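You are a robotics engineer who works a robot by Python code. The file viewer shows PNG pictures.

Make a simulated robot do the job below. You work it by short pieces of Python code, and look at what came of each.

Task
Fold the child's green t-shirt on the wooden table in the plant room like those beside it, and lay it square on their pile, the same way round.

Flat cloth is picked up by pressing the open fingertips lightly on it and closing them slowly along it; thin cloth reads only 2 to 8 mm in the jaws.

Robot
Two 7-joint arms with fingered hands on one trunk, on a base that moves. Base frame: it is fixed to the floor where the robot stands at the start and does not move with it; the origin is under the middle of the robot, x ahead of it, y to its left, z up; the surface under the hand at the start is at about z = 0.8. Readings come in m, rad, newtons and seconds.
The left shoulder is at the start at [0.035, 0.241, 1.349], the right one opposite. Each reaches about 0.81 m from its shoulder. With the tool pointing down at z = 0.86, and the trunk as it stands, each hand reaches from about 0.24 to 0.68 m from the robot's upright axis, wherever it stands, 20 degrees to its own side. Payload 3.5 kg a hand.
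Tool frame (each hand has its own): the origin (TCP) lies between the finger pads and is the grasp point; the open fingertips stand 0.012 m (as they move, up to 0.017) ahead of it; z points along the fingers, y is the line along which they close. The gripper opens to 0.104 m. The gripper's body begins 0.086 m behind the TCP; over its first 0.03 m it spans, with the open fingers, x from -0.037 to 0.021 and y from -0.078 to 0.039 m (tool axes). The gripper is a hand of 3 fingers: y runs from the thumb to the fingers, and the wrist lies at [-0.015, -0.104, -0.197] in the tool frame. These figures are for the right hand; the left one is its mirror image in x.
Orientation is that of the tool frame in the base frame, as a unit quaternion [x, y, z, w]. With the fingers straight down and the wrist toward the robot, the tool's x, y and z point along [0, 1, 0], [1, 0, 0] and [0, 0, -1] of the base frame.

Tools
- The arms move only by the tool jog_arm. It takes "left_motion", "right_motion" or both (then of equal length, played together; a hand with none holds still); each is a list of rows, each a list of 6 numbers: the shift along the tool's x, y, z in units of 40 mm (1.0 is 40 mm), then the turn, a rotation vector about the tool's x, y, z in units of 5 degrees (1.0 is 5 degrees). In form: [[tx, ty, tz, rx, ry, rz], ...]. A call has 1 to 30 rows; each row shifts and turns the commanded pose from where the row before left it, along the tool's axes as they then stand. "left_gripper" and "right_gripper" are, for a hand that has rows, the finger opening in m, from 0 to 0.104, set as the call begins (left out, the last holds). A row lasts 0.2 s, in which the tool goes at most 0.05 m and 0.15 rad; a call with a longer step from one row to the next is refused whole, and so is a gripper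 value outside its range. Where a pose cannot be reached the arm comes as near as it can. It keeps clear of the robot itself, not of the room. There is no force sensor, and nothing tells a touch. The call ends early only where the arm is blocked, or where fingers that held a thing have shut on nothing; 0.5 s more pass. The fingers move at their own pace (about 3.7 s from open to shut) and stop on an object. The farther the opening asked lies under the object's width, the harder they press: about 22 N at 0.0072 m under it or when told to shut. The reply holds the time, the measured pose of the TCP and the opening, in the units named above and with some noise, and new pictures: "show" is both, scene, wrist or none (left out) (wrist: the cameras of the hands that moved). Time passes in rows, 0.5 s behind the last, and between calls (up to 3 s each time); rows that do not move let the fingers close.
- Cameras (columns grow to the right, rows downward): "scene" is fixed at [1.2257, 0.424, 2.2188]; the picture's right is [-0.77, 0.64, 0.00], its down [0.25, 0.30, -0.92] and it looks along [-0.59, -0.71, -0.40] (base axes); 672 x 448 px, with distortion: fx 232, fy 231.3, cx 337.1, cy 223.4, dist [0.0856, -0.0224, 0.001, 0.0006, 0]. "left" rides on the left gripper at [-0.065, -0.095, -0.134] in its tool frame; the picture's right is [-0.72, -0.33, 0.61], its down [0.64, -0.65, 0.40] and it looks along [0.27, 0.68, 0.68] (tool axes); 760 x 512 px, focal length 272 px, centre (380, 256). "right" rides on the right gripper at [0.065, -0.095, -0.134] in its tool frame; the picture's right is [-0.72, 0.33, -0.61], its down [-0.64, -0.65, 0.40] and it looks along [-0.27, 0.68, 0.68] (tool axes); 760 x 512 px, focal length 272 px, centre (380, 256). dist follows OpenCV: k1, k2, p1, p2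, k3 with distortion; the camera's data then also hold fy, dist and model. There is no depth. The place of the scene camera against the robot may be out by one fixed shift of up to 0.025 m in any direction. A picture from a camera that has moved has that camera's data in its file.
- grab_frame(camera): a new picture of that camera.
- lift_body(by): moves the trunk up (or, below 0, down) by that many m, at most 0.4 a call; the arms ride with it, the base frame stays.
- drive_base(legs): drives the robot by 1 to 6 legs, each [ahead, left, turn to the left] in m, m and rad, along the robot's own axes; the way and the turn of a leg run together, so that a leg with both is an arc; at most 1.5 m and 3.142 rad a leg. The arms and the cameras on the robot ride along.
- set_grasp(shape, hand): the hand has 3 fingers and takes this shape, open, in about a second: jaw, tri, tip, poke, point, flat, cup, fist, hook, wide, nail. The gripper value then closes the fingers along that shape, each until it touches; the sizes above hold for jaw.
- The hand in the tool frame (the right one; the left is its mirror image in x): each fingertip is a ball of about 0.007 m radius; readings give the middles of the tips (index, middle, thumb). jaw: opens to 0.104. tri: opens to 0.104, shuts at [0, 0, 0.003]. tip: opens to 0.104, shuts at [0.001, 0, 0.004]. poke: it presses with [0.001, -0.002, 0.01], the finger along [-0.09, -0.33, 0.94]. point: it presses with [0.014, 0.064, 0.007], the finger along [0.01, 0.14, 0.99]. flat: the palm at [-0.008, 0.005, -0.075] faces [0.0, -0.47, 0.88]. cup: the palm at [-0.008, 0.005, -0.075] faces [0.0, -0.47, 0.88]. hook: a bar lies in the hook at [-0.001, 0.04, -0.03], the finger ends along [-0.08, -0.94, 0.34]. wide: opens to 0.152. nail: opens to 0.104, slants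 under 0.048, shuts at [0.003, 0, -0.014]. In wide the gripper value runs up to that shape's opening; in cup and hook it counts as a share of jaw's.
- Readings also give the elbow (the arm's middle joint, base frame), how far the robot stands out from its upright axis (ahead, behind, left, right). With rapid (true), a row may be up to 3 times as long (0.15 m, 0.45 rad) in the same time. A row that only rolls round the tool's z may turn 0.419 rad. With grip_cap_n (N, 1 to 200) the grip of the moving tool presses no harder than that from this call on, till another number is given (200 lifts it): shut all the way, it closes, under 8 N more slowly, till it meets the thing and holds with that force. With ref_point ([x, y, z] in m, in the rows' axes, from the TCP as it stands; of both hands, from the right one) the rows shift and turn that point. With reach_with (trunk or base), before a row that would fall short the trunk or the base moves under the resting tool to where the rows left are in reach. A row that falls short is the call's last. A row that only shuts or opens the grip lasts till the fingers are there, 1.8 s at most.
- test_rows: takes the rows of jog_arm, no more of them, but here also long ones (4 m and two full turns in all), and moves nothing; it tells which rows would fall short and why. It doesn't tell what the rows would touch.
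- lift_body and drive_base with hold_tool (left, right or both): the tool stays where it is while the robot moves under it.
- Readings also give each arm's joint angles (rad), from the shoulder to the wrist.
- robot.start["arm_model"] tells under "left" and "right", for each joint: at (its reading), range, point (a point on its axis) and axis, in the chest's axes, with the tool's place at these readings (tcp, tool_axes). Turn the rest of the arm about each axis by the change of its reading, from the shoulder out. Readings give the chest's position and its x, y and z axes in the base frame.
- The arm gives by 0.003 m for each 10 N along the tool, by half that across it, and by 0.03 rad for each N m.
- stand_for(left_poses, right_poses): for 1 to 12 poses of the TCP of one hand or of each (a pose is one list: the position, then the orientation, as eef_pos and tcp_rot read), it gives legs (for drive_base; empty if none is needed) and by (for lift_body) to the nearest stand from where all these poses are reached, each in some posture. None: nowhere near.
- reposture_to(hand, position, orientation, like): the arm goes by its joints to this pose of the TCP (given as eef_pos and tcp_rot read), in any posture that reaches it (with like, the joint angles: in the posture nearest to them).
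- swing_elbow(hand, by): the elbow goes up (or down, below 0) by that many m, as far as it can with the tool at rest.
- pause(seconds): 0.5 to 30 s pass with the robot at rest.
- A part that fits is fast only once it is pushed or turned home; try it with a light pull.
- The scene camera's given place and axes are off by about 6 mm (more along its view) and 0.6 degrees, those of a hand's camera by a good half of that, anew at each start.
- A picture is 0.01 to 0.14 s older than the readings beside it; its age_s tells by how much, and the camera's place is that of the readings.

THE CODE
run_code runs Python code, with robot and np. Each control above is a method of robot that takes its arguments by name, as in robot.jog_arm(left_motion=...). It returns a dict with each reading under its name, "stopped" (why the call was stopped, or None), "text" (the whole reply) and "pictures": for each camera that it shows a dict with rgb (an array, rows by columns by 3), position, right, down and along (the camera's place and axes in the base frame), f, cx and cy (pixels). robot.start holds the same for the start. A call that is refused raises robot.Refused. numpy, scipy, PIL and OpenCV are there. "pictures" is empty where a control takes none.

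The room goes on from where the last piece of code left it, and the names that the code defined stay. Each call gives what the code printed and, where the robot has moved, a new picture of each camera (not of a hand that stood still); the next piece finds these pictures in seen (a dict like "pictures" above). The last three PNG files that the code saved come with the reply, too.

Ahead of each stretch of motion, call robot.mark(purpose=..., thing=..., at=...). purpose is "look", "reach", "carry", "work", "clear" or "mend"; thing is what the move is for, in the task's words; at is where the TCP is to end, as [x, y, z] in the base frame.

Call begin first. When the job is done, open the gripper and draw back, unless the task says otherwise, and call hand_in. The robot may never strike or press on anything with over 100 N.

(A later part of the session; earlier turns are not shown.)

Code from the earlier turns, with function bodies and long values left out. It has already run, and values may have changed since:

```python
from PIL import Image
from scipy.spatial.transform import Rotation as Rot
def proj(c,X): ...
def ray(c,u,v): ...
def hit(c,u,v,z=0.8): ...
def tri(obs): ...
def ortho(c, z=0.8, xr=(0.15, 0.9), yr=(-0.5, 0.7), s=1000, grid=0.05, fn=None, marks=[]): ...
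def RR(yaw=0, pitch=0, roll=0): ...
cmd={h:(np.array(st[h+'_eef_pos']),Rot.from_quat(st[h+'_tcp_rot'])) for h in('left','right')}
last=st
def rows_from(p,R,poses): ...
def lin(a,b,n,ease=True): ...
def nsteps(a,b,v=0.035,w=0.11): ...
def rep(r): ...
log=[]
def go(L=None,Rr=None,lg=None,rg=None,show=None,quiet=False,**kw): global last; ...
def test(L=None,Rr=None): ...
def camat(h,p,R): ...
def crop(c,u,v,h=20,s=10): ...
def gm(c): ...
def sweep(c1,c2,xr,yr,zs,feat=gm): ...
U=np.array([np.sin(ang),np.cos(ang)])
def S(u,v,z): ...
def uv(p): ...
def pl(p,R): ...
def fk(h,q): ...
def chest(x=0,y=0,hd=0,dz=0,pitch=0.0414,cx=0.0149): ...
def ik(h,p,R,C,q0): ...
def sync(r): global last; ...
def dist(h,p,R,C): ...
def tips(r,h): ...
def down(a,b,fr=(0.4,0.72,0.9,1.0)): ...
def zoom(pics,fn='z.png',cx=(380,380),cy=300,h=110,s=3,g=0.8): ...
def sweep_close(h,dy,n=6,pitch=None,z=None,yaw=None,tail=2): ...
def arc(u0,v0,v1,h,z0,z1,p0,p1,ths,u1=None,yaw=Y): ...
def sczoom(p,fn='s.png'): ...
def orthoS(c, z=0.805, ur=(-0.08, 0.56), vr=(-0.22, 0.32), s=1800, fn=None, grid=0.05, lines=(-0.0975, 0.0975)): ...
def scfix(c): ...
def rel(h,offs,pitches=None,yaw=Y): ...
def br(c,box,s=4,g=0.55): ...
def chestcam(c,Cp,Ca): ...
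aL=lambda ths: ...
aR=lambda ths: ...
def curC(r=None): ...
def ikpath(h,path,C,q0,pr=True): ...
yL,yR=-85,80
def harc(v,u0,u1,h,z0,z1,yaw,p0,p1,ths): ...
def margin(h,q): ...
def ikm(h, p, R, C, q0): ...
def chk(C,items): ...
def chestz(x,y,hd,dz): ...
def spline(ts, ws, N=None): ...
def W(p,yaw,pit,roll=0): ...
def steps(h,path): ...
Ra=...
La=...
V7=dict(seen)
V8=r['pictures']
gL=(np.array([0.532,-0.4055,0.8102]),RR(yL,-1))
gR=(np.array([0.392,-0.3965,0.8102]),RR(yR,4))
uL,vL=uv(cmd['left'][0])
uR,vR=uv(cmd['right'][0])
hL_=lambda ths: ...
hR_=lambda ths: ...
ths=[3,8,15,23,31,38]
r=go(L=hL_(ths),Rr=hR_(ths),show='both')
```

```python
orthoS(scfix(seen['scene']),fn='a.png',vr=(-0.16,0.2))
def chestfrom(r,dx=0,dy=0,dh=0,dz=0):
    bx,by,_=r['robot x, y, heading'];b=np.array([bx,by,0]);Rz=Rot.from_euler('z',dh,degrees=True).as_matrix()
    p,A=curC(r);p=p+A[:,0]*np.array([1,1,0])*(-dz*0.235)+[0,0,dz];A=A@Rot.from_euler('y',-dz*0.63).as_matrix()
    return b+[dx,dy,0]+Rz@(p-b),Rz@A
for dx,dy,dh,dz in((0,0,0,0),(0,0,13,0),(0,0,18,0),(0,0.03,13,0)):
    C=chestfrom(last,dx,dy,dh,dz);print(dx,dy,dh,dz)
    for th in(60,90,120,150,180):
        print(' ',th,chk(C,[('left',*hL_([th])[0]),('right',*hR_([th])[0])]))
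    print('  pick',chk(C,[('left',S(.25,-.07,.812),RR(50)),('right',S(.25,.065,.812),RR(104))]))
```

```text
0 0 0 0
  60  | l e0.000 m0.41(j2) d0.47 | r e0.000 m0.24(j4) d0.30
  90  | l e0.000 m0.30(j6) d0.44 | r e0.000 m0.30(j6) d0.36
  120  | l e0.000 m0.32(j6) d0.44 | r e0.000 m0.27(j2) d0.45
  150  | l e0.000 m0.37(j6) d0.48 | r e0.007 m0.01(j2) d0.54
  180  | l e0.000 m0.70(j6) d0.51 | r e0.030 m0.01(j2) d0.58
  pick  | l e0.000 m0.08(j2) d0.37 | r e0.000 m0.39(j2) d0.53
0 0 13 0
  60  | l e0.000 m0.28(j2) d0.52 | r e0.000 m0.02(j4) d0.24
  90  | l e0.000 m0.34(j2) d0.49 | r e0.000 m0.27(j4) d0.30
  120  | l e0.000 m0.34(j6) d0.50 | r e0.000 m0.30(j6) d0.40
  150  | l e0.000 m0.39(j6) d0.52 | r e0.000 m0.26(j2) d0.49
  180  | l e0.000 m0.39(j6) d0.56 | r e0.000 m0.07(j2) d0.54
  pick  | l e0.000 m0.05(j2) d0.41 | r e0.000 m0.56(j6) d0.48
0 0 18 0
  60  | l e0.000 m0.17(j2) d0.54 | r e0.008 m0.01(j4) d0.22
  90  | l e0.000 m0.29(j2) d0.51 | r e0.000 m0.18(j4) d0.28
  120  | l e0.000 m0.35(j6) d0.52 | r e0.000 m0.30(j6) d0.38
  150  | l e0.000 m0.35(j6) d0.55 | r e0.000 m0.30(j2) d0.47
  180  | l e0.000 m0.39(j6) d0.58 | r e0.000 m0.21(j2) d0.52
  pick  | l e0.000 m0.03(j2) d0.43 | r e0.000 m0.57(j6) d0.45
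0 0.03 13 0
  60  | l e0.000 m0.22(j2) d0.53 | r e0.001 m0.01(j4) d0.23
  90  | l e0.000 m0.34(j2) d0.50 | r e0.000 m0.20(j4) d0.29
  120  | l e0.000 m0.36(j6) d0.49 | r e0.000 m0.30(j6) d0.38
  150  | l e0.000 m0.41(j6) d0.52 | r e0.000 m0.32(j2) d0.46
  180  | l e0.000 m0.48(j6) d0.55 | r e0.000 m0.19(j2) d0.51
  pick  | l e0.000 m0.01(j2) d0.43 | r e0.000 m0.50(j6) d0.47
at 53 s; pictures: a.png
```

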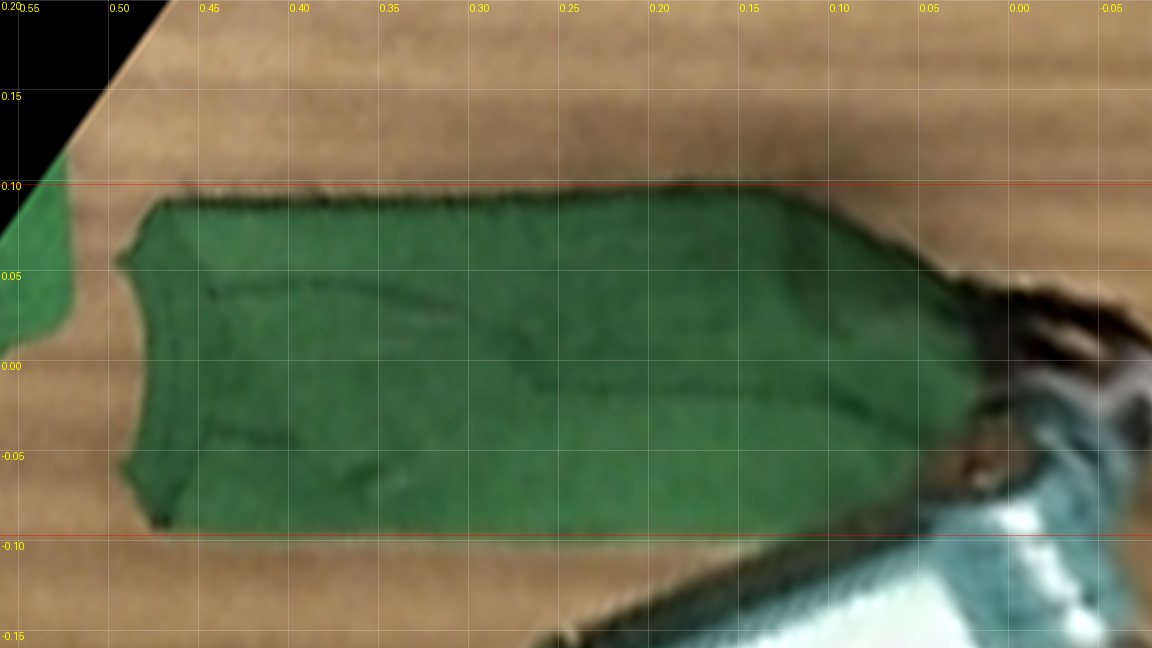

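```python
def hem(h,ths):
    v,u0,yaw,p0,p1=(vL,uL,yL,-1,16) if h=='left' else (vR,uR,yR,4,-16)
    return harc(v,u0,0.460,0.15,0.812,0.838,yaw,p0,p1,ths)
ths=[45,53,62,71,80,89,97,103]
r=go(L=hem('left',ths),Rr=hem('right',ths))
if not r['stopped']:
    r=robot.drive_base(legs=[[0,0.015,np.radians(15)]],hold_tool='both');print(r['stopped']);rep(r);sync(r)
    ths=[110,120,130,140,150,160,170,180]
    test(L=hem('left',ths),Rr=hem('right',ths))
orthoS(scfix(robot.grab_frame(camera='scene')['pictures']['scene']),fn='a.png',vr=(-0.16,0.2));
```

```text
t 55.2 stopped None
left [ 0.5476 -0.1271  0.9743] err mm [-0.  -0.8  0.2] rot err deg [-0.1 -0.3  0.2] w 0.0 q [1.426, 0.716, -1.232, 1.667, 1.827, -1.065, -0.672] elb [0.356, 0.206, 1.115]
right [ 0.4106 -0.1172  0.974 ] err mm [ 0.4  0.5 -0.1] rot err deg [ 0.2 -0.2  0. ] w 0.0 q [1.269, 0.063, -1.115, 1.88, 1.107, -1.571, 0.19] elb [0.395, -0.446, 1.056]
chest [0.0982, -0.2121, 1.1801] base [0.0436, -0.2096, -0.006]
None
t 58.6 stopped None
left [ 0.5485 -0.1293  0.9741] err mm [ 0.9 -3.   0. ] rot err deg [ 0.2  0.  -0.1] w 0.0 q [1.492, 0.223, -1.272, 1.265, 1.843, -1.159, -0.831] elb [0.328, 0.167, 1.117]
right [ 0.4114 -0.1189  0.974 ] err mm [ 1.2 -1.2 -0.1] rot err deg [ 0.1 -0.1 -0.3] w 0.0 q [1.183, 0.401, -0.988, 2.187, 1.114, -1.642, 0.368] elb [0.445, -0.439, 1.044]
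chest [0.0948, -0.1829, 1.1799] base [0.0422, -0.1987, 0.258]
every row is in reach
left fingertips at the last pose, as now bent (base frame): [[0.552, 0.04, 0.835], [0.569, 0.042, 0.836], [0.558, 0.053, 0.833]]
right fingertips at the last pose, as now bent (base frame): [[0.414, 0.054, 0.834], [0.432, 0.053, 0.834], [0.421, 0.043, 0.838]]
at 59 s; pictures: scene, right, left, a.png
```

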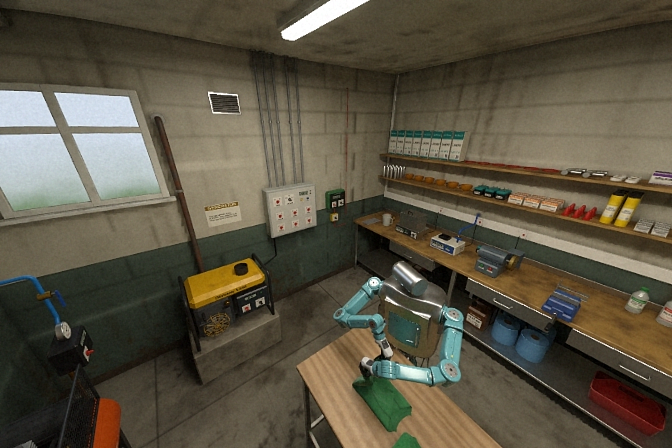

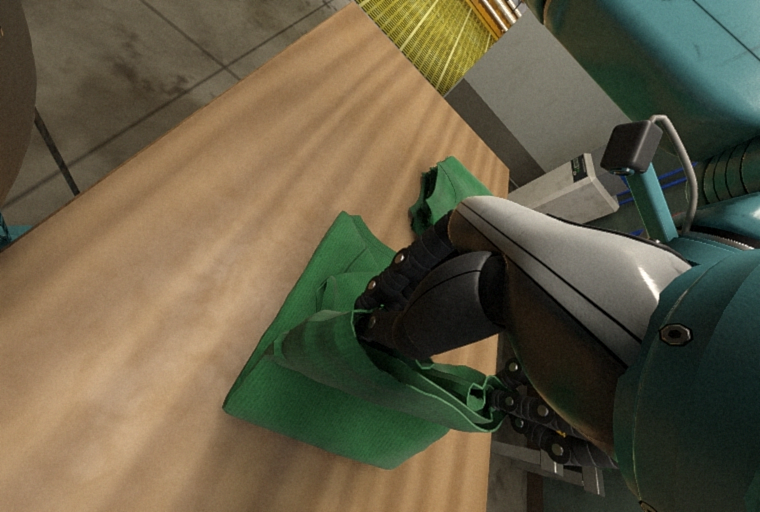

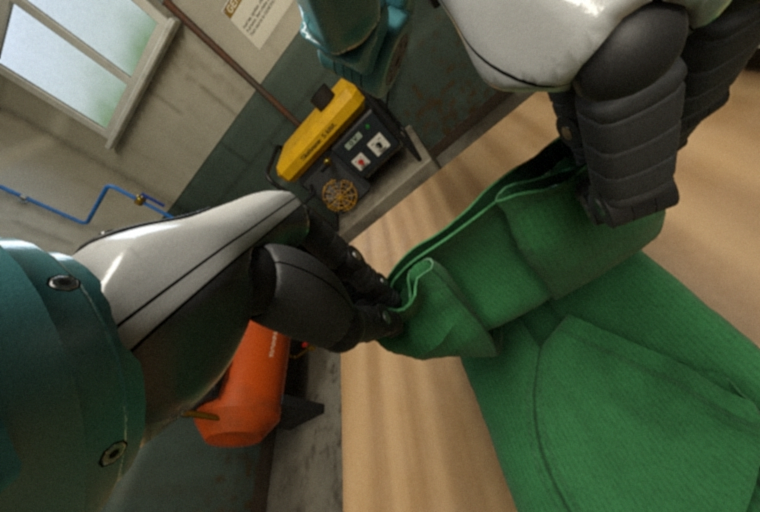

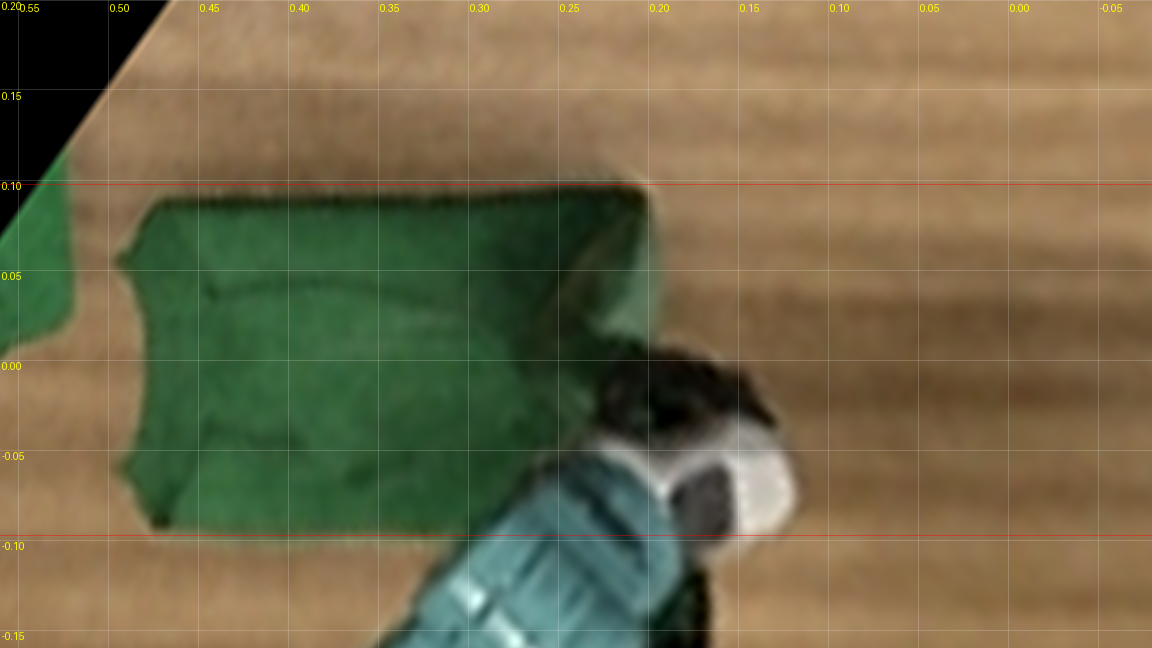

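```python
def hp(h):
    v,yaw,sg=(vL,yL,1) if h=='left' else (vR,yR,-1)
    p=cmd[h][0];p0=8.7 if h=='left' else -7.4
    return spline([0,3,6,9,11],[W(p,yaw,p0),W(S(.348,v,.945),yaw,sg*11),W(S(.408,v,.895),yaw,sg*14),W(S(.448,v,.853),yaw,sg*16),W(S(.458,v,.842),yaw,sg*16)])
La,Ra=hp('left'),hp('right');print(steps('left',La),steps('right',Ra))
r=go(L=La,Rr=Ra,show='both')
zoom(r['pictures'],g=0.6,h=190,s=2)
orthoS(scfix(r['pictures']['scene']),z=0.815,fn='a.png',vr=(-0.16,0.2));
```

```text
(np.float64(0.028), np.float64(0.019)) (np.float64(0.028), np.float64(0.024))
t 61.8 stopped None
left [0.5582 0.0414 0.8415] err mm [ 0.3 -0.6 -0.5] rot err deg [ 0.1 -0.1 -0.1] w 0.0 q [1.237, 0.382, -1.14, 0.831, 2.023, -1.319, -1.552] elb [0.285, 0.206, 1.053]
right [0.4212 0.0505 0.8423] err mm [0.7 0.1 0.3] rot err deg [ 0.2 -0.   0.2] w 0.0 q [1.321, -0.126, -1.471, 1.292, 1.056, -1.241, 0.262] elb [0.423, -0.278, 1.065]
chest [0.095, -0.1831, 1.1798] base [0.0422, -0.1987, 0.258]
at 62 s; pictures: scene, right, left, z.png, a.png
```

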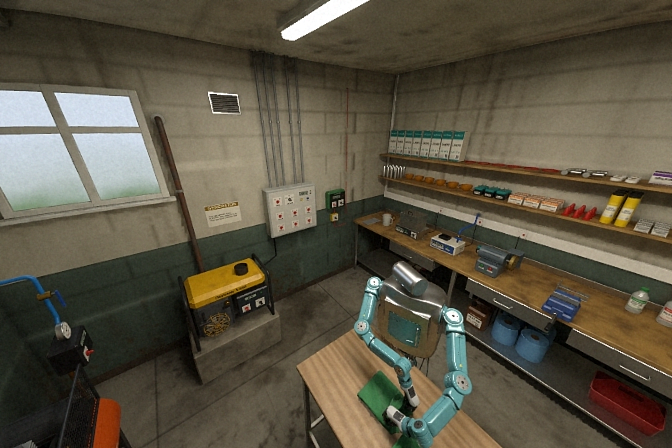

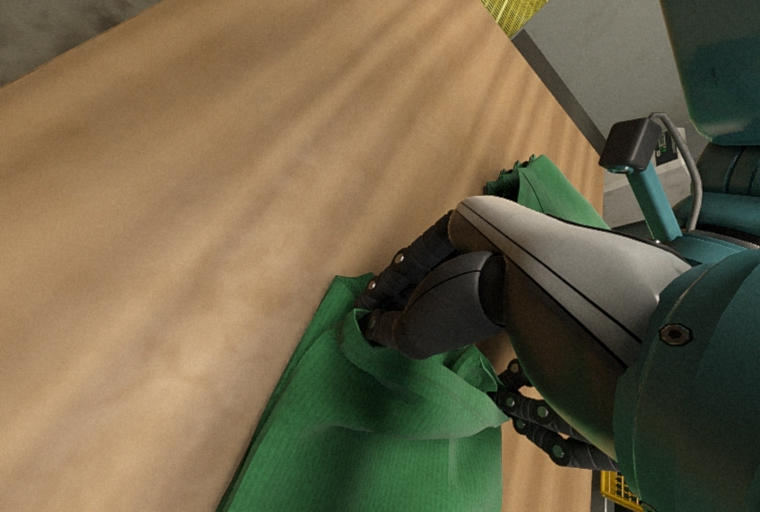

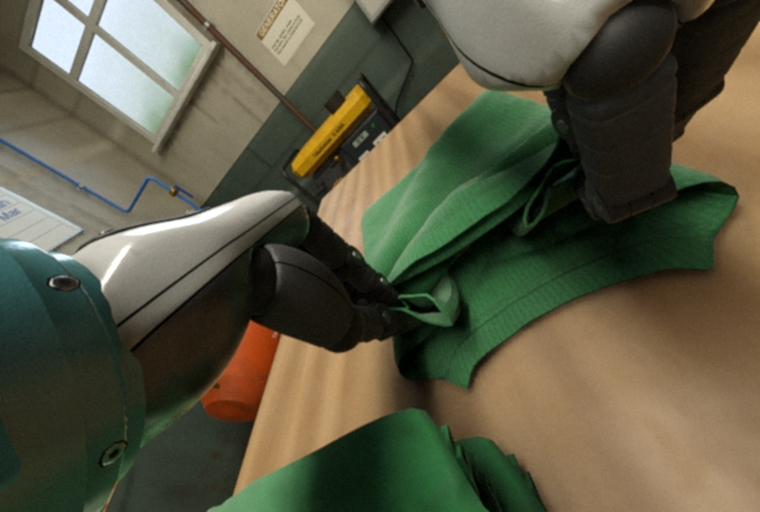

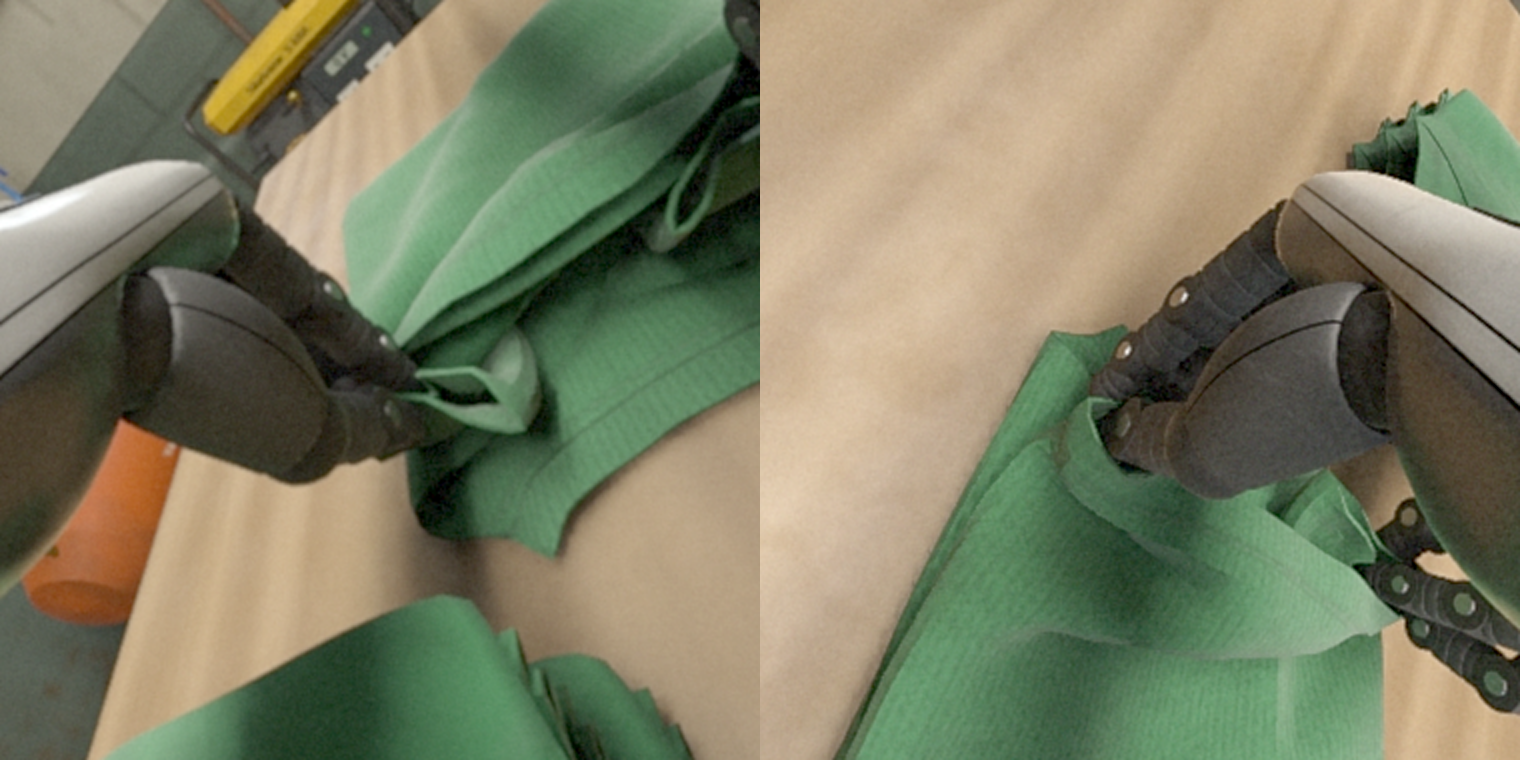

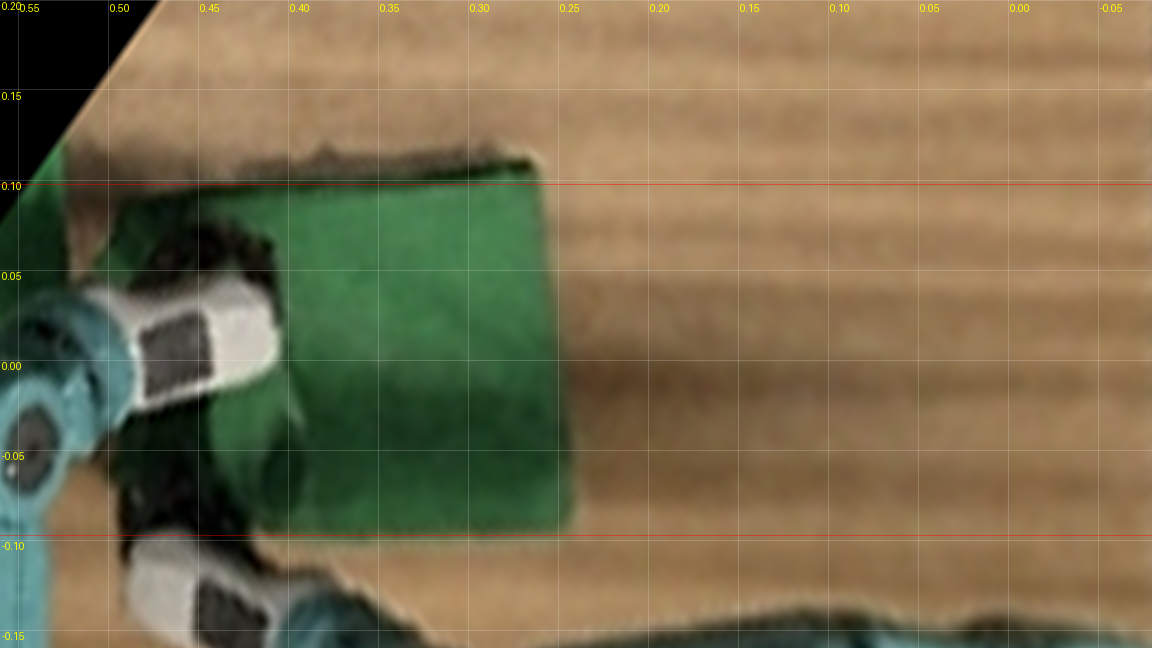

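```python
V9=dict(seen)
orthoS(V9['left'],z=0.807,fn='a.png',ur=(0.2,0.6),vr=(-0.15,0.15),s=3000,grid=0.025)
orthoS(V9['right'],z=0.807,fn='b.png',ur=(0.2,0.6),vr=(-0.15,0.15),s=3000,grid=0.025)
Image.fromarray(br(V9['left'],(340,70,760,420),3,0.7)).save('z.png')
```

```text
at 62 s; pictures: a.png, b.png, z.png
```

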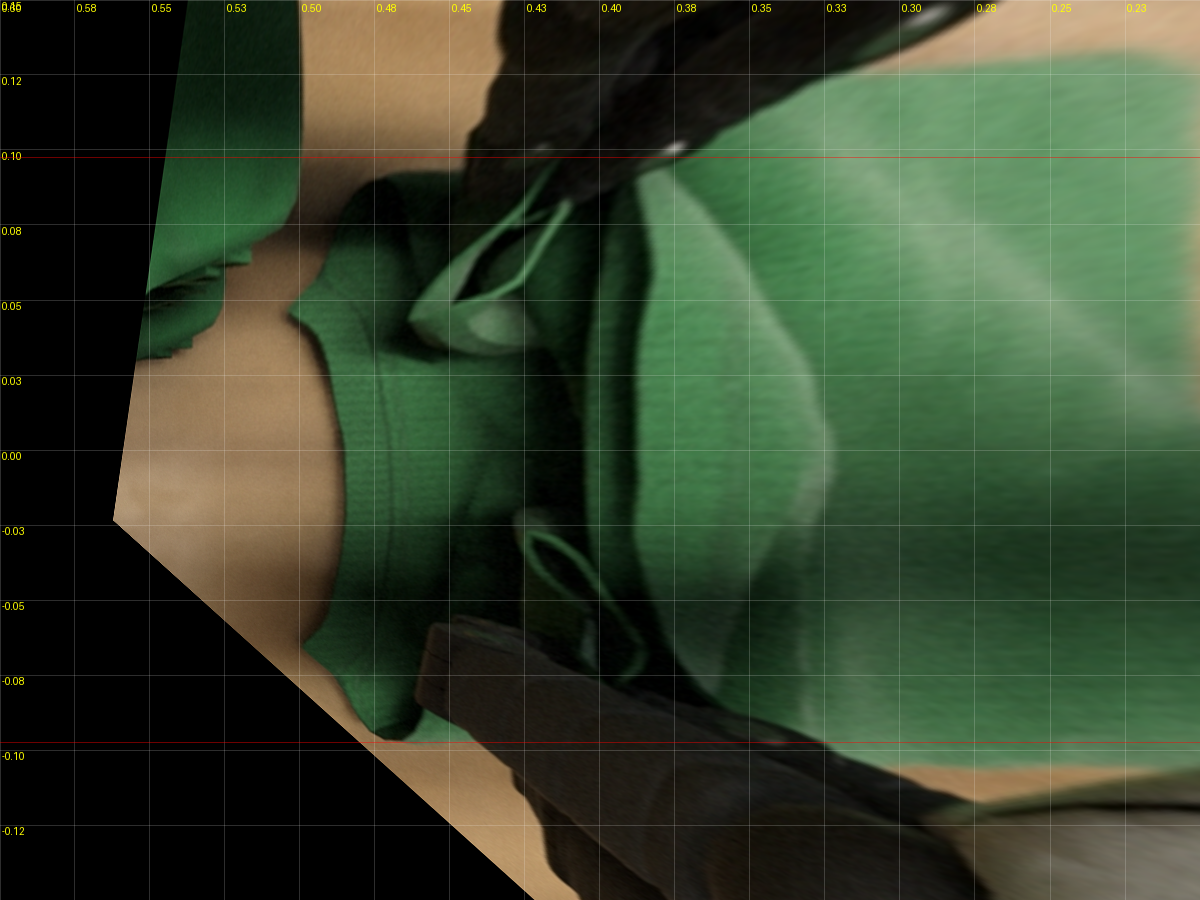

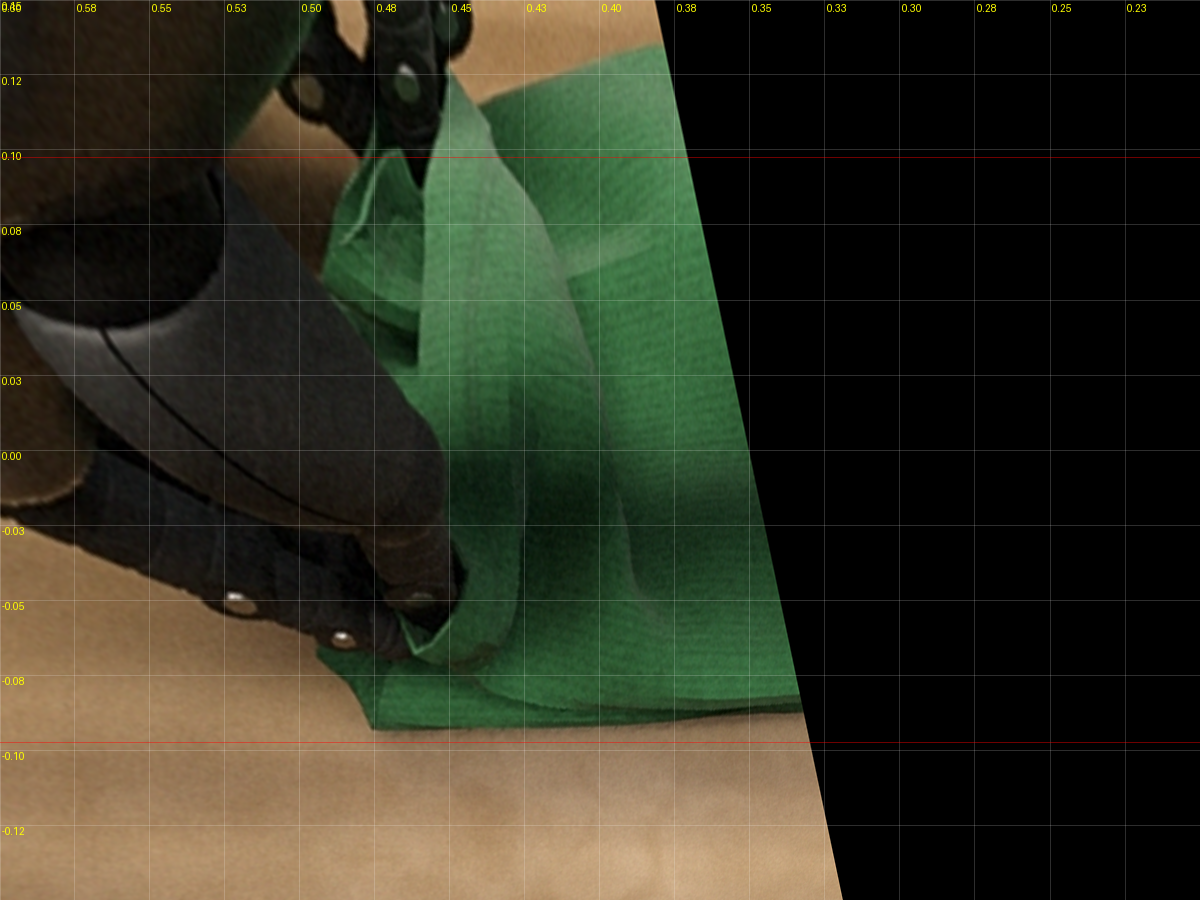

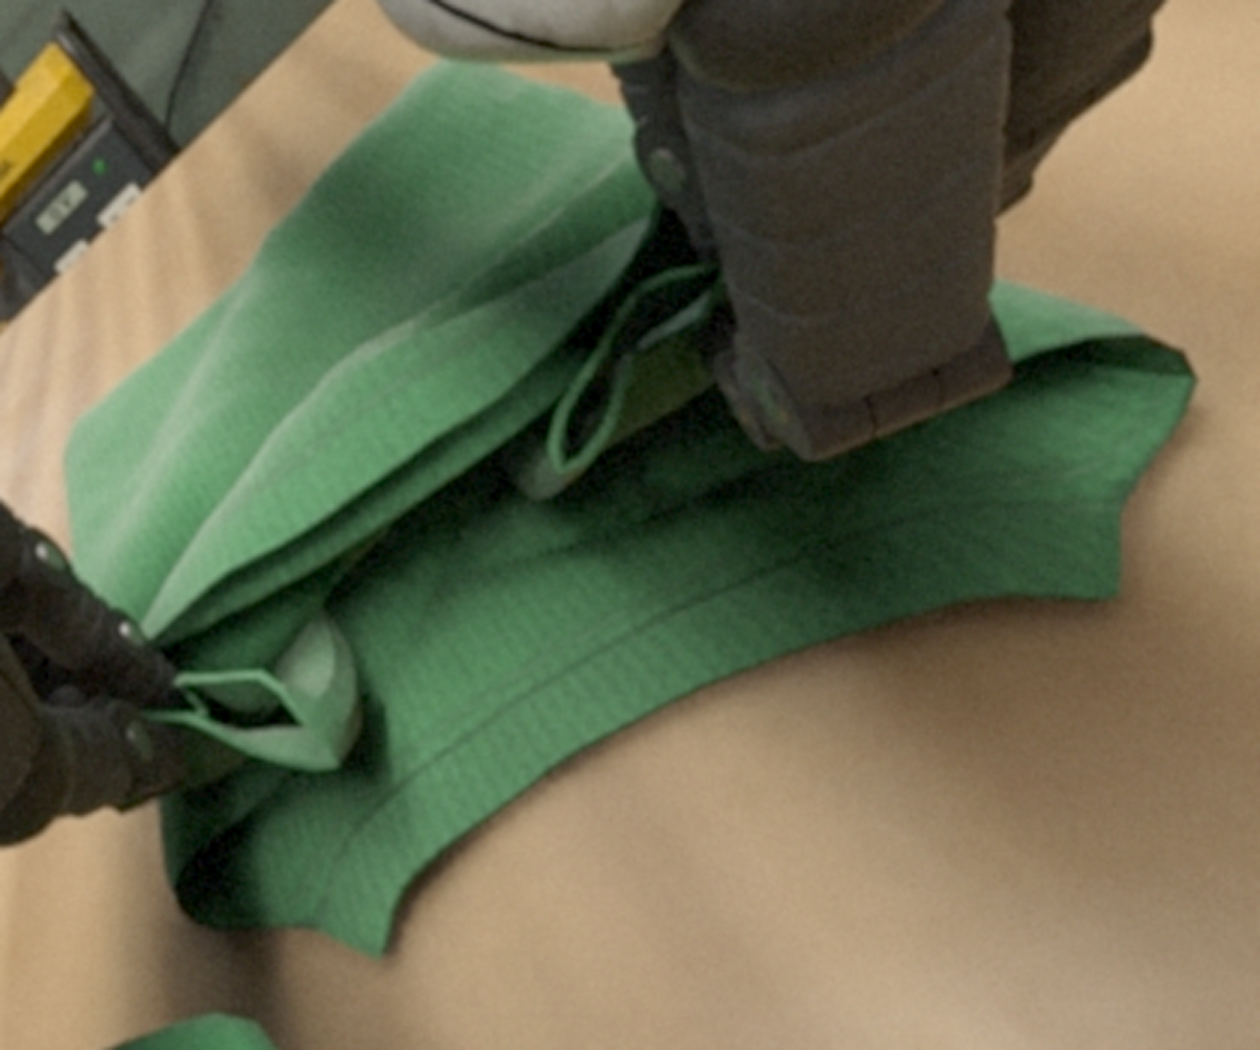

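```python
def relu(h,yaw,pits,offs):
    p=cmd[h][0];return [(p+np.array([*(du*U),dz]),RR(yaw,pt)) for (du,dz),pt in zip(offs,pits)]
pre=[(0.004,-0.002),(0.008,-0.003)]
offs=[(0.009,-0.003),(0.012,-0.002),(0.017,0.002),(0.024,0.009),(0.031,0.02),(0.036,0.036),(0.036,0.056),(0.03,0.076)]
La=relu('left',yL,[17,18]+[18,18,18,18,17,15,12,8],pre+offs);Ra=relu('right',yR,[-18,-20]+[-20,-20,-20,-19,-17,-14,-10,-6],pre+offs)
t=test(L=La,Rr=Ra)
if t['text'].startswith('every'):
    r=go(L=La[:2],Rr=Ra[:2],quiet=True)
    robot.mark(purpose='clear',thing='hem of the green t-shirt',at=[float(x) for x in La[-1][0]])
    r=go(L=La[2:],Rr=Ra[2:],lg=0.022,rg=0.022,show='both')
    V10=r['pictures']
    orthoS(V10['left'],z=0.82,fn='a.png',ur=(0.2,0.6),vr=(-0.15,0.15),s=3000,grid=0.05)
    sczoom(V10)
```

```text
every row is in reach
left fingertips at the last pose, as now bent (base frame): [[0.554, 0.069, 0.914], [0.57, 0.07, 0.915], [0.559, 0.081, 0.913]]
right fingertips at the last pose, as now bent (base frame): [[0.416, 0.082, 0.914], [0.434, 0.082, 0.915], [0.423, 0.072, 0.916]]
t 66.4 stopped None
left [0.5595 0.0714 0.9175] err mm [-0.3 -0.6 -0.5] rot err deg [-0.   0.1 -0.1] w 0.0215 q [1.389, 0.471, -1.161, 0.995, 1.946, -1.403, -1.332] elb [0.285, 0.232, 1.096]
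right [0.4223 0.0804 0.9183] err mm [-0.   0.   0.3] rot err deg [-0.1 -0.1 -0.2] w 0.0209 q [1.501, -0.094, -1.489, 1.41, 1.141, -1.133, 0.386] elb [0.442, -0.282, 1.114]
chest [0.0949, -0.1832, 1.1798] base [0.0422, -0.1987, 0.258]
at 66 s; pictures: scene, right, left, a.png, s.png
```

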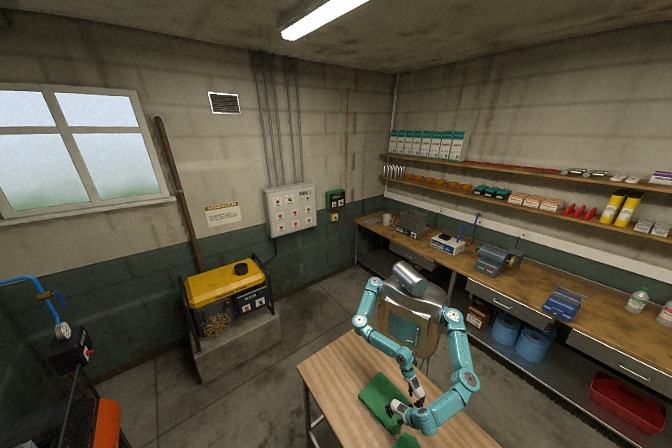

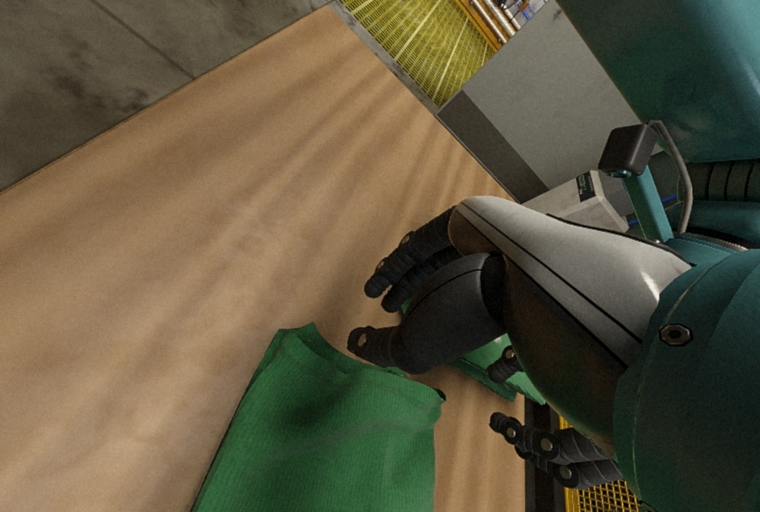

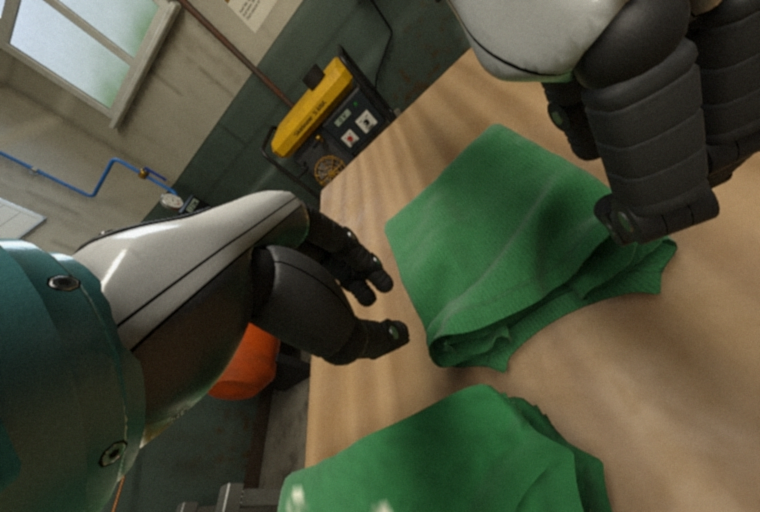

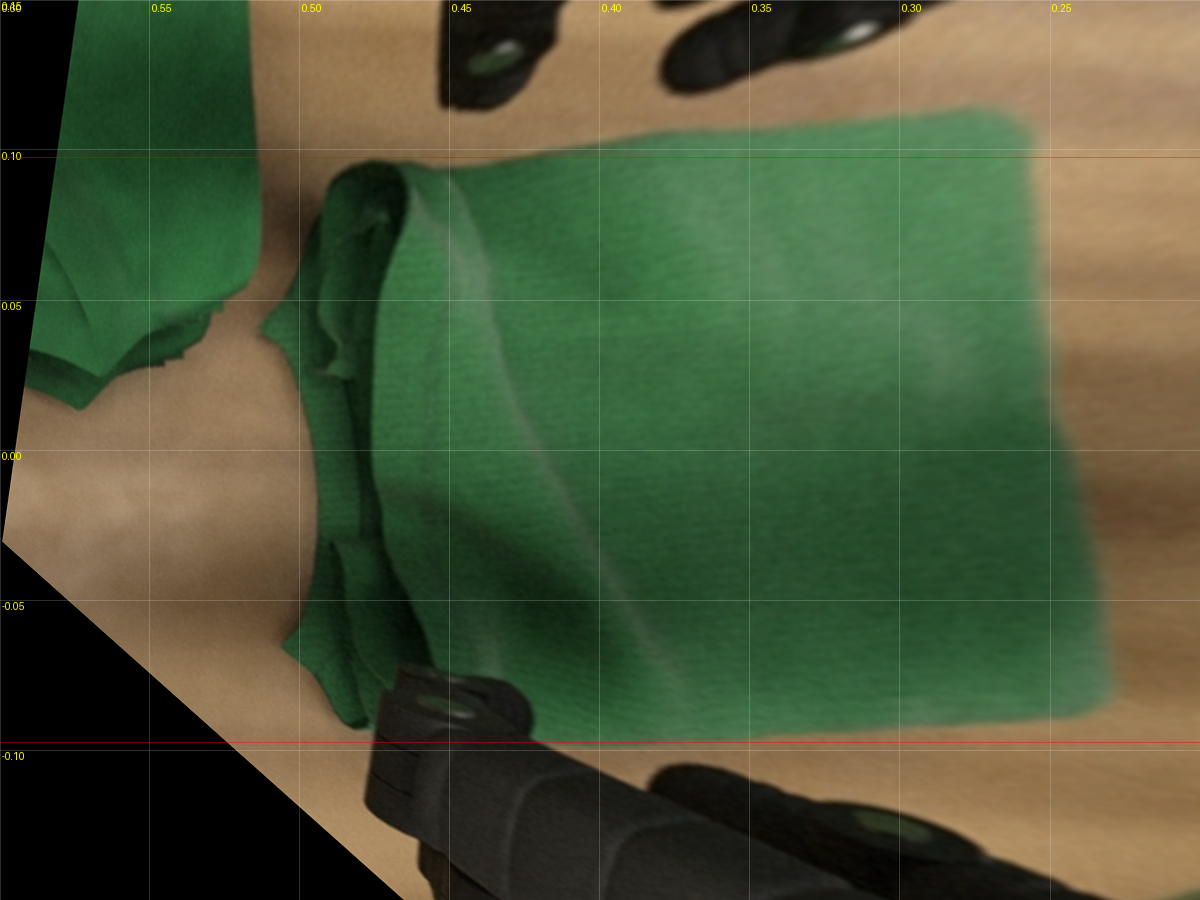

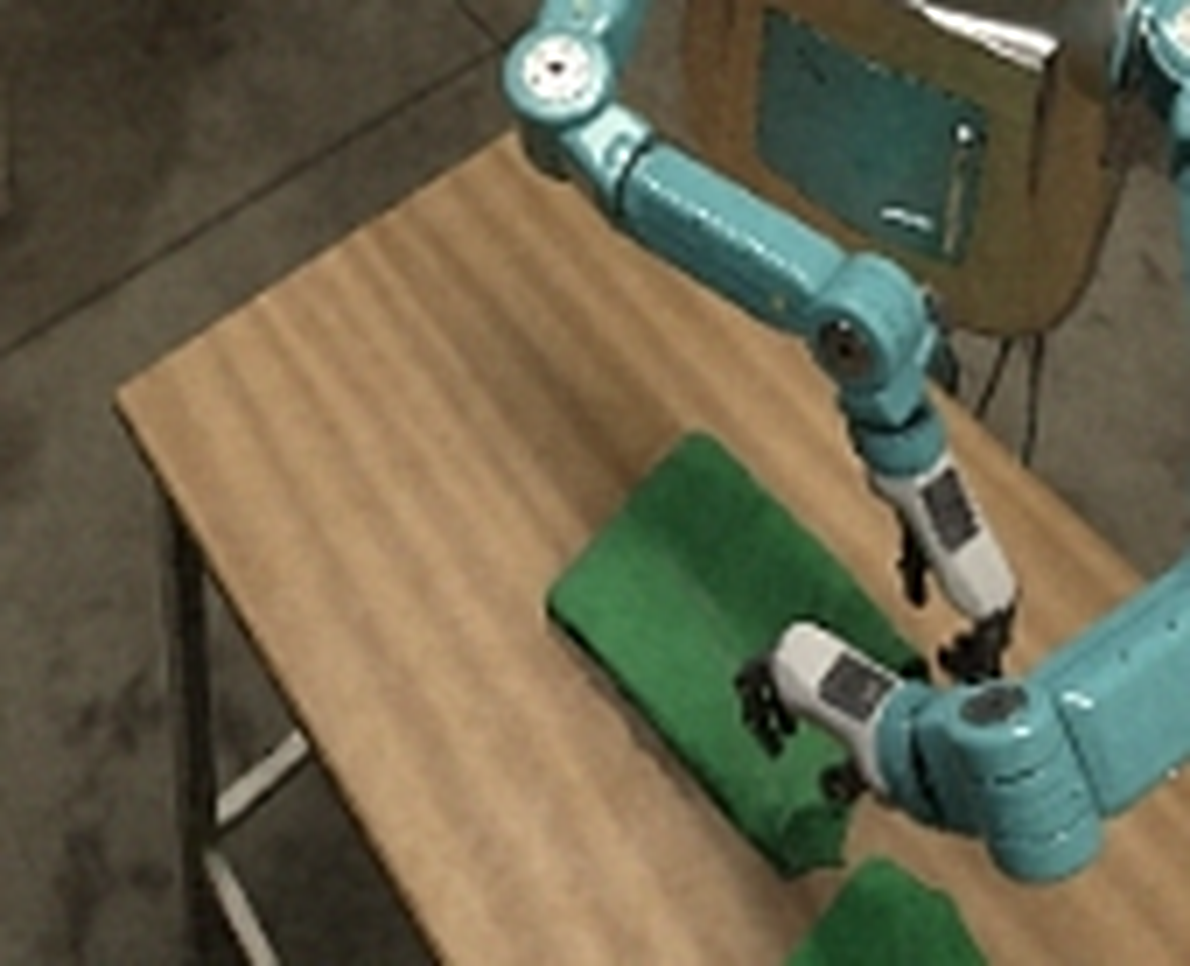

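```python
# struts: intersect planes from two right-camera views
def plane(c,a,b):
    n=np.cross(ray(c,*a),ray(c,*b));n/=np.linalg.norm(n);return n,n@c['position']
V38=[l for l in log if abs(l['time']-52.9)<0.1][0]['pictures']
for a,b in((((62,30),(62,80)),((96,130),(109,153))),(((168,24),(171,66)),((212,58),(207,80)))):
    n1,d1=plane(V8['right'],*a);n2,d2=plane(V38['right'],*b)
    for z in(0.78,0.82):print('strut',np.linalg.solve(np.array([n1,n2,[0,0,1]]),[d1,d2,z]).round(3))
Fc=S(.250,.010,0);axp=91.5
def pk(along,lat,z): # along: into the packet from the fold edge; lat: toward the far side
    a=np.radians(axp);return Fc+along*np.array([np.cos(a),np.sin(a),0])+lat*np.array([np.sin(a),-np.cos(a),0])+[0,0,z]
for dz in(0,0.05,0.08):
    C=chestfrom(last,dz=dz)
    for yl in(56,62): print(dz,yl,chk(C,[('left',pk(.012,-.068,.812),RR(yl)),('right',pk(.012,.068,.812),RR(110))]))
def pair(c,yaw,pit,half=0.068,sl=-32,sr=20):
    # both hands about a centre; pitch is about the line between them
    Rb=Rot.from_euler('z',yaw,degrees=True)*Rot.from_euler('y',-pit,degrees=True)
    return ((np.array(c)+Rb.apply([0,half,0]),Rb*RR(sl)),(np.array(c)+Rb.apply([0,-half,0]),Rb*RR(sr)))
for bx,dz in((0.06,-0.12),(0.08,-0.12),(0.08,-0.16),(0.06,-0.2)):
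    C=chestz(bx,0.22,-2,dz);print(bx,dz)
    for c,pt in(([0.47,0.213,1.07],25),([0.58,0.213,1.035],20),([0.66,0.212,0.97],5),([0.745,0.21,0.875],-10),([0.745,0.21,0.875],-20)):
        a,b=pair(c,-2,pt);print('  ',c,pt,chk(C,[('left',*a),('right',*b)]))
```

```text
strut [ 0.031 -0.152  0.78 ]
strut [ 0.06  -0.182  0.82 ]
strut [ 0.333 -0.468  0.78 ]
strut [ 0.346 -0.496  0.82 ]
0 56  | l e0.000 m0.01(j2) d0.44 | r e0.000 m0.51(j6) d0.49
0 62  | l e0.004 m0.01(j2) d0.45 | r e0.000 m0.51(j6) d0.49
0.05 56  | l e0.000 m0.08(j2) d0.47 | r e0.000 m0.61(j6) d0.52
0.05 62  | l e0.000 m0.04(j2) d0.48 | r e0.000 m0.61(j6) d0.52
0.08 56  | l e0.000 m0.14(j2) d0.49 | r e0.000 m0.62(j2) d0.54
0.08 62  | l e0.000 m0.11(j2) d0.50 | r e0.000 m0.62(j2) d0.54
0.06 -0.12
   [0.47, 0.213, 1.07] 25  | l e0.014 m0.01(j4) d0.21 | r e0.009 m0.01(j4) d0.22
   [0.58, 0.213, 1.035] 20  | l e0.000 m0.37(j4) d0.33 | r e0.000 m0.39(j4) d0.33
   [0.66, 0.212, 0.97] 5  | l e0.000 m0.60(j2) d0.45 | r e0.000 m0.55(j2) d0.45
   [0.745, 0.21, 0.875] -10  | l e0.010 m0.17(j4) d0.60 | r e0.008 m0.17(j4) d0.60
   [0.745, 0.21, 0.875] -20  | l e0.026 m0.16(j4) d0.64 | r e0.024 m0.16(j4) d0.63
0.08 -0.12
   [0.47, 0.213, 1.07] 25  | l e0.024 m0.01(j4) d0.20 | r e0.019 m0.01(j4) d0.21
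   [0.58, 0.213, 1.035] 20  | l e0.000 m0.29(j4) d0.31 | r e0.000 m0.31(j4) d0.31
   [0.66, 0.212, 0.97] 5  | l e0.000 m0.57(j6) d0.44 | r e0.000 m0.52(j6) d0.43
   [0.745, 0.21, 0.875] -10  | l e0.000 m0.25(j4) d0.58 | r e0.000 m0.32(j2) d0.58
   [0.745, 0.21, 0.875] -20  | l e0.016 m0.16(j4) d0.62 | r e0.015 m0.16(j4) d0.61
0.08 -0.16
   [0.47, 0.213, 1.07] 25  | l e0.024 m0.01(j4) d0.19 | r e0.020 m0.01(j4) d0.20
   [0.58, 0.213, 1.035] 20  | l e0.000 m0.25(j4) d0.30 | r e0.000 m0.27(j4) d0.30
   [0.66, 0.212, 0.97] 5  | l e0.000 m0.45(j6) d0.42 | r e0.000 m0.39(j6) d0.42
   [0.745, 0.21, 0.875] -10  | l e0.000 m0.38(j2) d0.57 | r e0.000 m0.38(j2) d0.56
   [0.745, 0.21, 0.875] -20  | l e0.008 m0.17(j4) d0.60 | r e0.006 m0.17(j4) d0.60
0.06 -0.2
   [0.47, 0.213, 1.07] 25  | l e0.014 m0.01(j4) d0.21 | r e0.010 m0.01(j4) d0.22
   [0.58, 0.213, 1.035] 20  | l e0.000 m0.30(j6) d0.31 | r e0.000 m0.28(j6) d0.32
   [0.66, 0.212, 0.97] 5  | l e0.000 m0.38(j6) d0.43 | r e0.000 m0.33(j6) d0.43
   [0.745, 0.21, 0.875] -10  | l e0.000 m0.41(j2) d0.57 | r e0.000 m0.32(j2) d0.57
   [0.745, 0.21, 0.875] -20  | l e0.010 m0.17(j4) d0.61 | r e0.009 m0.17(j4) d0.60
at 66 s; pictures: none, as the robot has not moved
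```

```python
robot.mark(purpose='reach',thing='folded end of the green t-shirt',at=[float(x) for x in pk(.012,0,.812)])
r=robot.lift_body(by=0.07);sync(r);rep(r)
def caps(h,p,R,el):
    s=1 if h=='right' else -1
    T=lambda v:np.array(p)+R.apply([v[0]*s,v[1],v[2]])
    w=T([-0.015,-0.104,-0.197])
    return [(T([0,0.02,0]),T([0,0.035,-0.06]),0.022),(T([0,-0.02,0]),T([0,-0.045,-0.06]),0.018),(T([-0.005,0,-0.08]),T([-0.008,-0.04,-0.11]),0.038),(T([-0.008,-0.04,-0.11]),w,0.04),(T([0.065,-0.095,-0.134]),T([0.02,-0.07,-0.15]),0.025),(w,el,0.045)]
def segd(a,b,c,d):
    t=np.linspace(0,1,15)[:,None];A=a+(b-a)*t;B=c+(d-c)*t;return np.linalg.norm(A[:,None]-B[None],axis=2).min()
def simul(La,Ra,C=None,ql=None,qr=None,every=1):
    C=C or curC();ql=np.array(last['left_joint angles']) if ql is None else ql;qr=np.array(last['right_joint angles']) if qr is None else qr
    for i,(a,b) in enumerate(zip(La,Ra)):
        if i%every and i!=len(La)-1:continue
        ql,e1,el=ikm('left',*a,C,ql);qr,e2,er=ikm('right',*b,C,qr)
        cl=min(segd(x[0],x[1],y[0],y[1])-x[2]-y[2] for x in caps('left',*a,el) for y in caps('right',*b,er))
        print(i+1,'clear %.3f | L e%.3f m%.2f j%d d%.2f | R e%.3f m%.2f j%d d%.2f'%(cl,e1,*margin('left',ql),dist('left',*a,C),e2,*margin('right',qr),dist('right',*b,C)))
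    return ql,qr
pL,pR=cmd['left'][0],cmd['right'][0]
YL,YR=58,110
La=spline([0,4,10,17,24],[W(pL,yL,8),W(pL+[0,-0.005,0],-66,4),W([0.525,0.03,0.975],-22,0),W([0.45,-0.07,0.93],28,0),W(pk(.012,-.068,.86),YL,0)])
Ra=spline([0,4,10,17,24],[W(pR,yR,-6),W(pR+[0.003,-0.07,-0.005],84,-3),W([0.50,-0.16,0.955],96,0),W([0.555,-0.17,0.90],107,0),W(pk(.012,.068,.86),YR,0)])
print(steps('left',La),steps('right',Ra),La[-1][0],Ra[-1][0]);simul(La,Ra,every=2)
test(L=La+[(pk(.012,-.068,.81),RR(YL))],Rr=Ra+[(pk(.012,.068,.81),RR(YR))]);
```

```text
t 67.9 stopped None
left [0.5599 0.0717 0.9864] err mm [0. 0. 0.] rot err deg [0. 0. 0.] w 0.0215 q [1.201, 0.251, -0.59, 0.806, 1.433, -1.667, -1.398] elb [0.286, 0.177, 1.137]
right [0.4227 0.081  0.9872] err mm [0. 0. 0.] rot err deg [0. 0. 0.] w 0.0209 q [1.201, -0.173, -1.166, 1.314, 0.895, -1.342, 0.154] elb [0.394, -0.273, 1.127]
chest [0.0763, -0.1876, 1.2503] base [0.0423, -0.1987, 0.258]
(np.float64(0.022), np.float64(0.138)) (np.float64(0.04), np.float64(0.04)) [ 0.41945266 -0.15186093  0.86      ] [ 0.55540606 -0.14830087  0.86      ]
1 clear 0.054 | L e0.000 m0.38 j6 d0.55 | R e0.000 m0.30 j2 d0.48
3 clear 0.063 | L e0.000 m0.46 j6 d0.52 | R e0.000 m0.43 j2 d0.45
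5 clear 0.074 | L e0.000 m0.54 j6 d0.50 | R e0.000 m0.59 j2 d0.42
7 clear 0.088 | L e0.000 m0.58 j6 d0.46 | R e0.000 m0.66 j4 d0.40
9 clear 0.108 | L e0.000 m0.54 j6 d0.42 | R e0.000 m0.69 j4 d0.40
11 clear 0.099 | L e0.000 m0.45 j6 d0.39 | R e0.000 m0.74 j6 d0.42
13 clear 0.081 | L e0.000 m0.32 j6 d0.37 | R e0.000 m0.72 j6 d0.45
15 clear 0.067 | L e0.000 m0.23 j6 d0.36 | R e0.000 m0.71 j6 d0.48
17 clear 0.062 | L e0.000 m0.18 j6 d0.37 | R e0.000 m0.71 j6 d0.49
19 clear 0.057 | L e0.000 m0.14 j6 d0.39 | R e0.000 m0.71 j6 d0.50
21 clear 0.056 | L e0.000 m0.09 j2 d0.42 | R e0.000 m0.72 j6 d0.51
23 clear 0.057 | L e0.000 m0.04 j2 d0.45 | R e0.000 m0.74 j6 d0.51
24 clear 0.053 | L e0.000 m0.03 j2 d0.47 | R e0.000 m0.74 j6 d0.52
every row is in reach
left fingertips at the last pose, as now bent (base frame): [[0.433, -0.14, 0.808], [0.419, -0.13, 0.808], [0.408, -0.168, 0.809]]
right fingertips at the last pose, as now bent (base frame): [[0.544, -0.133, 0.806], [0.56, -0.127, 0.806], [0.562, -0.167, 0.807]]
at 68 s; pictures: scene, right, left
```

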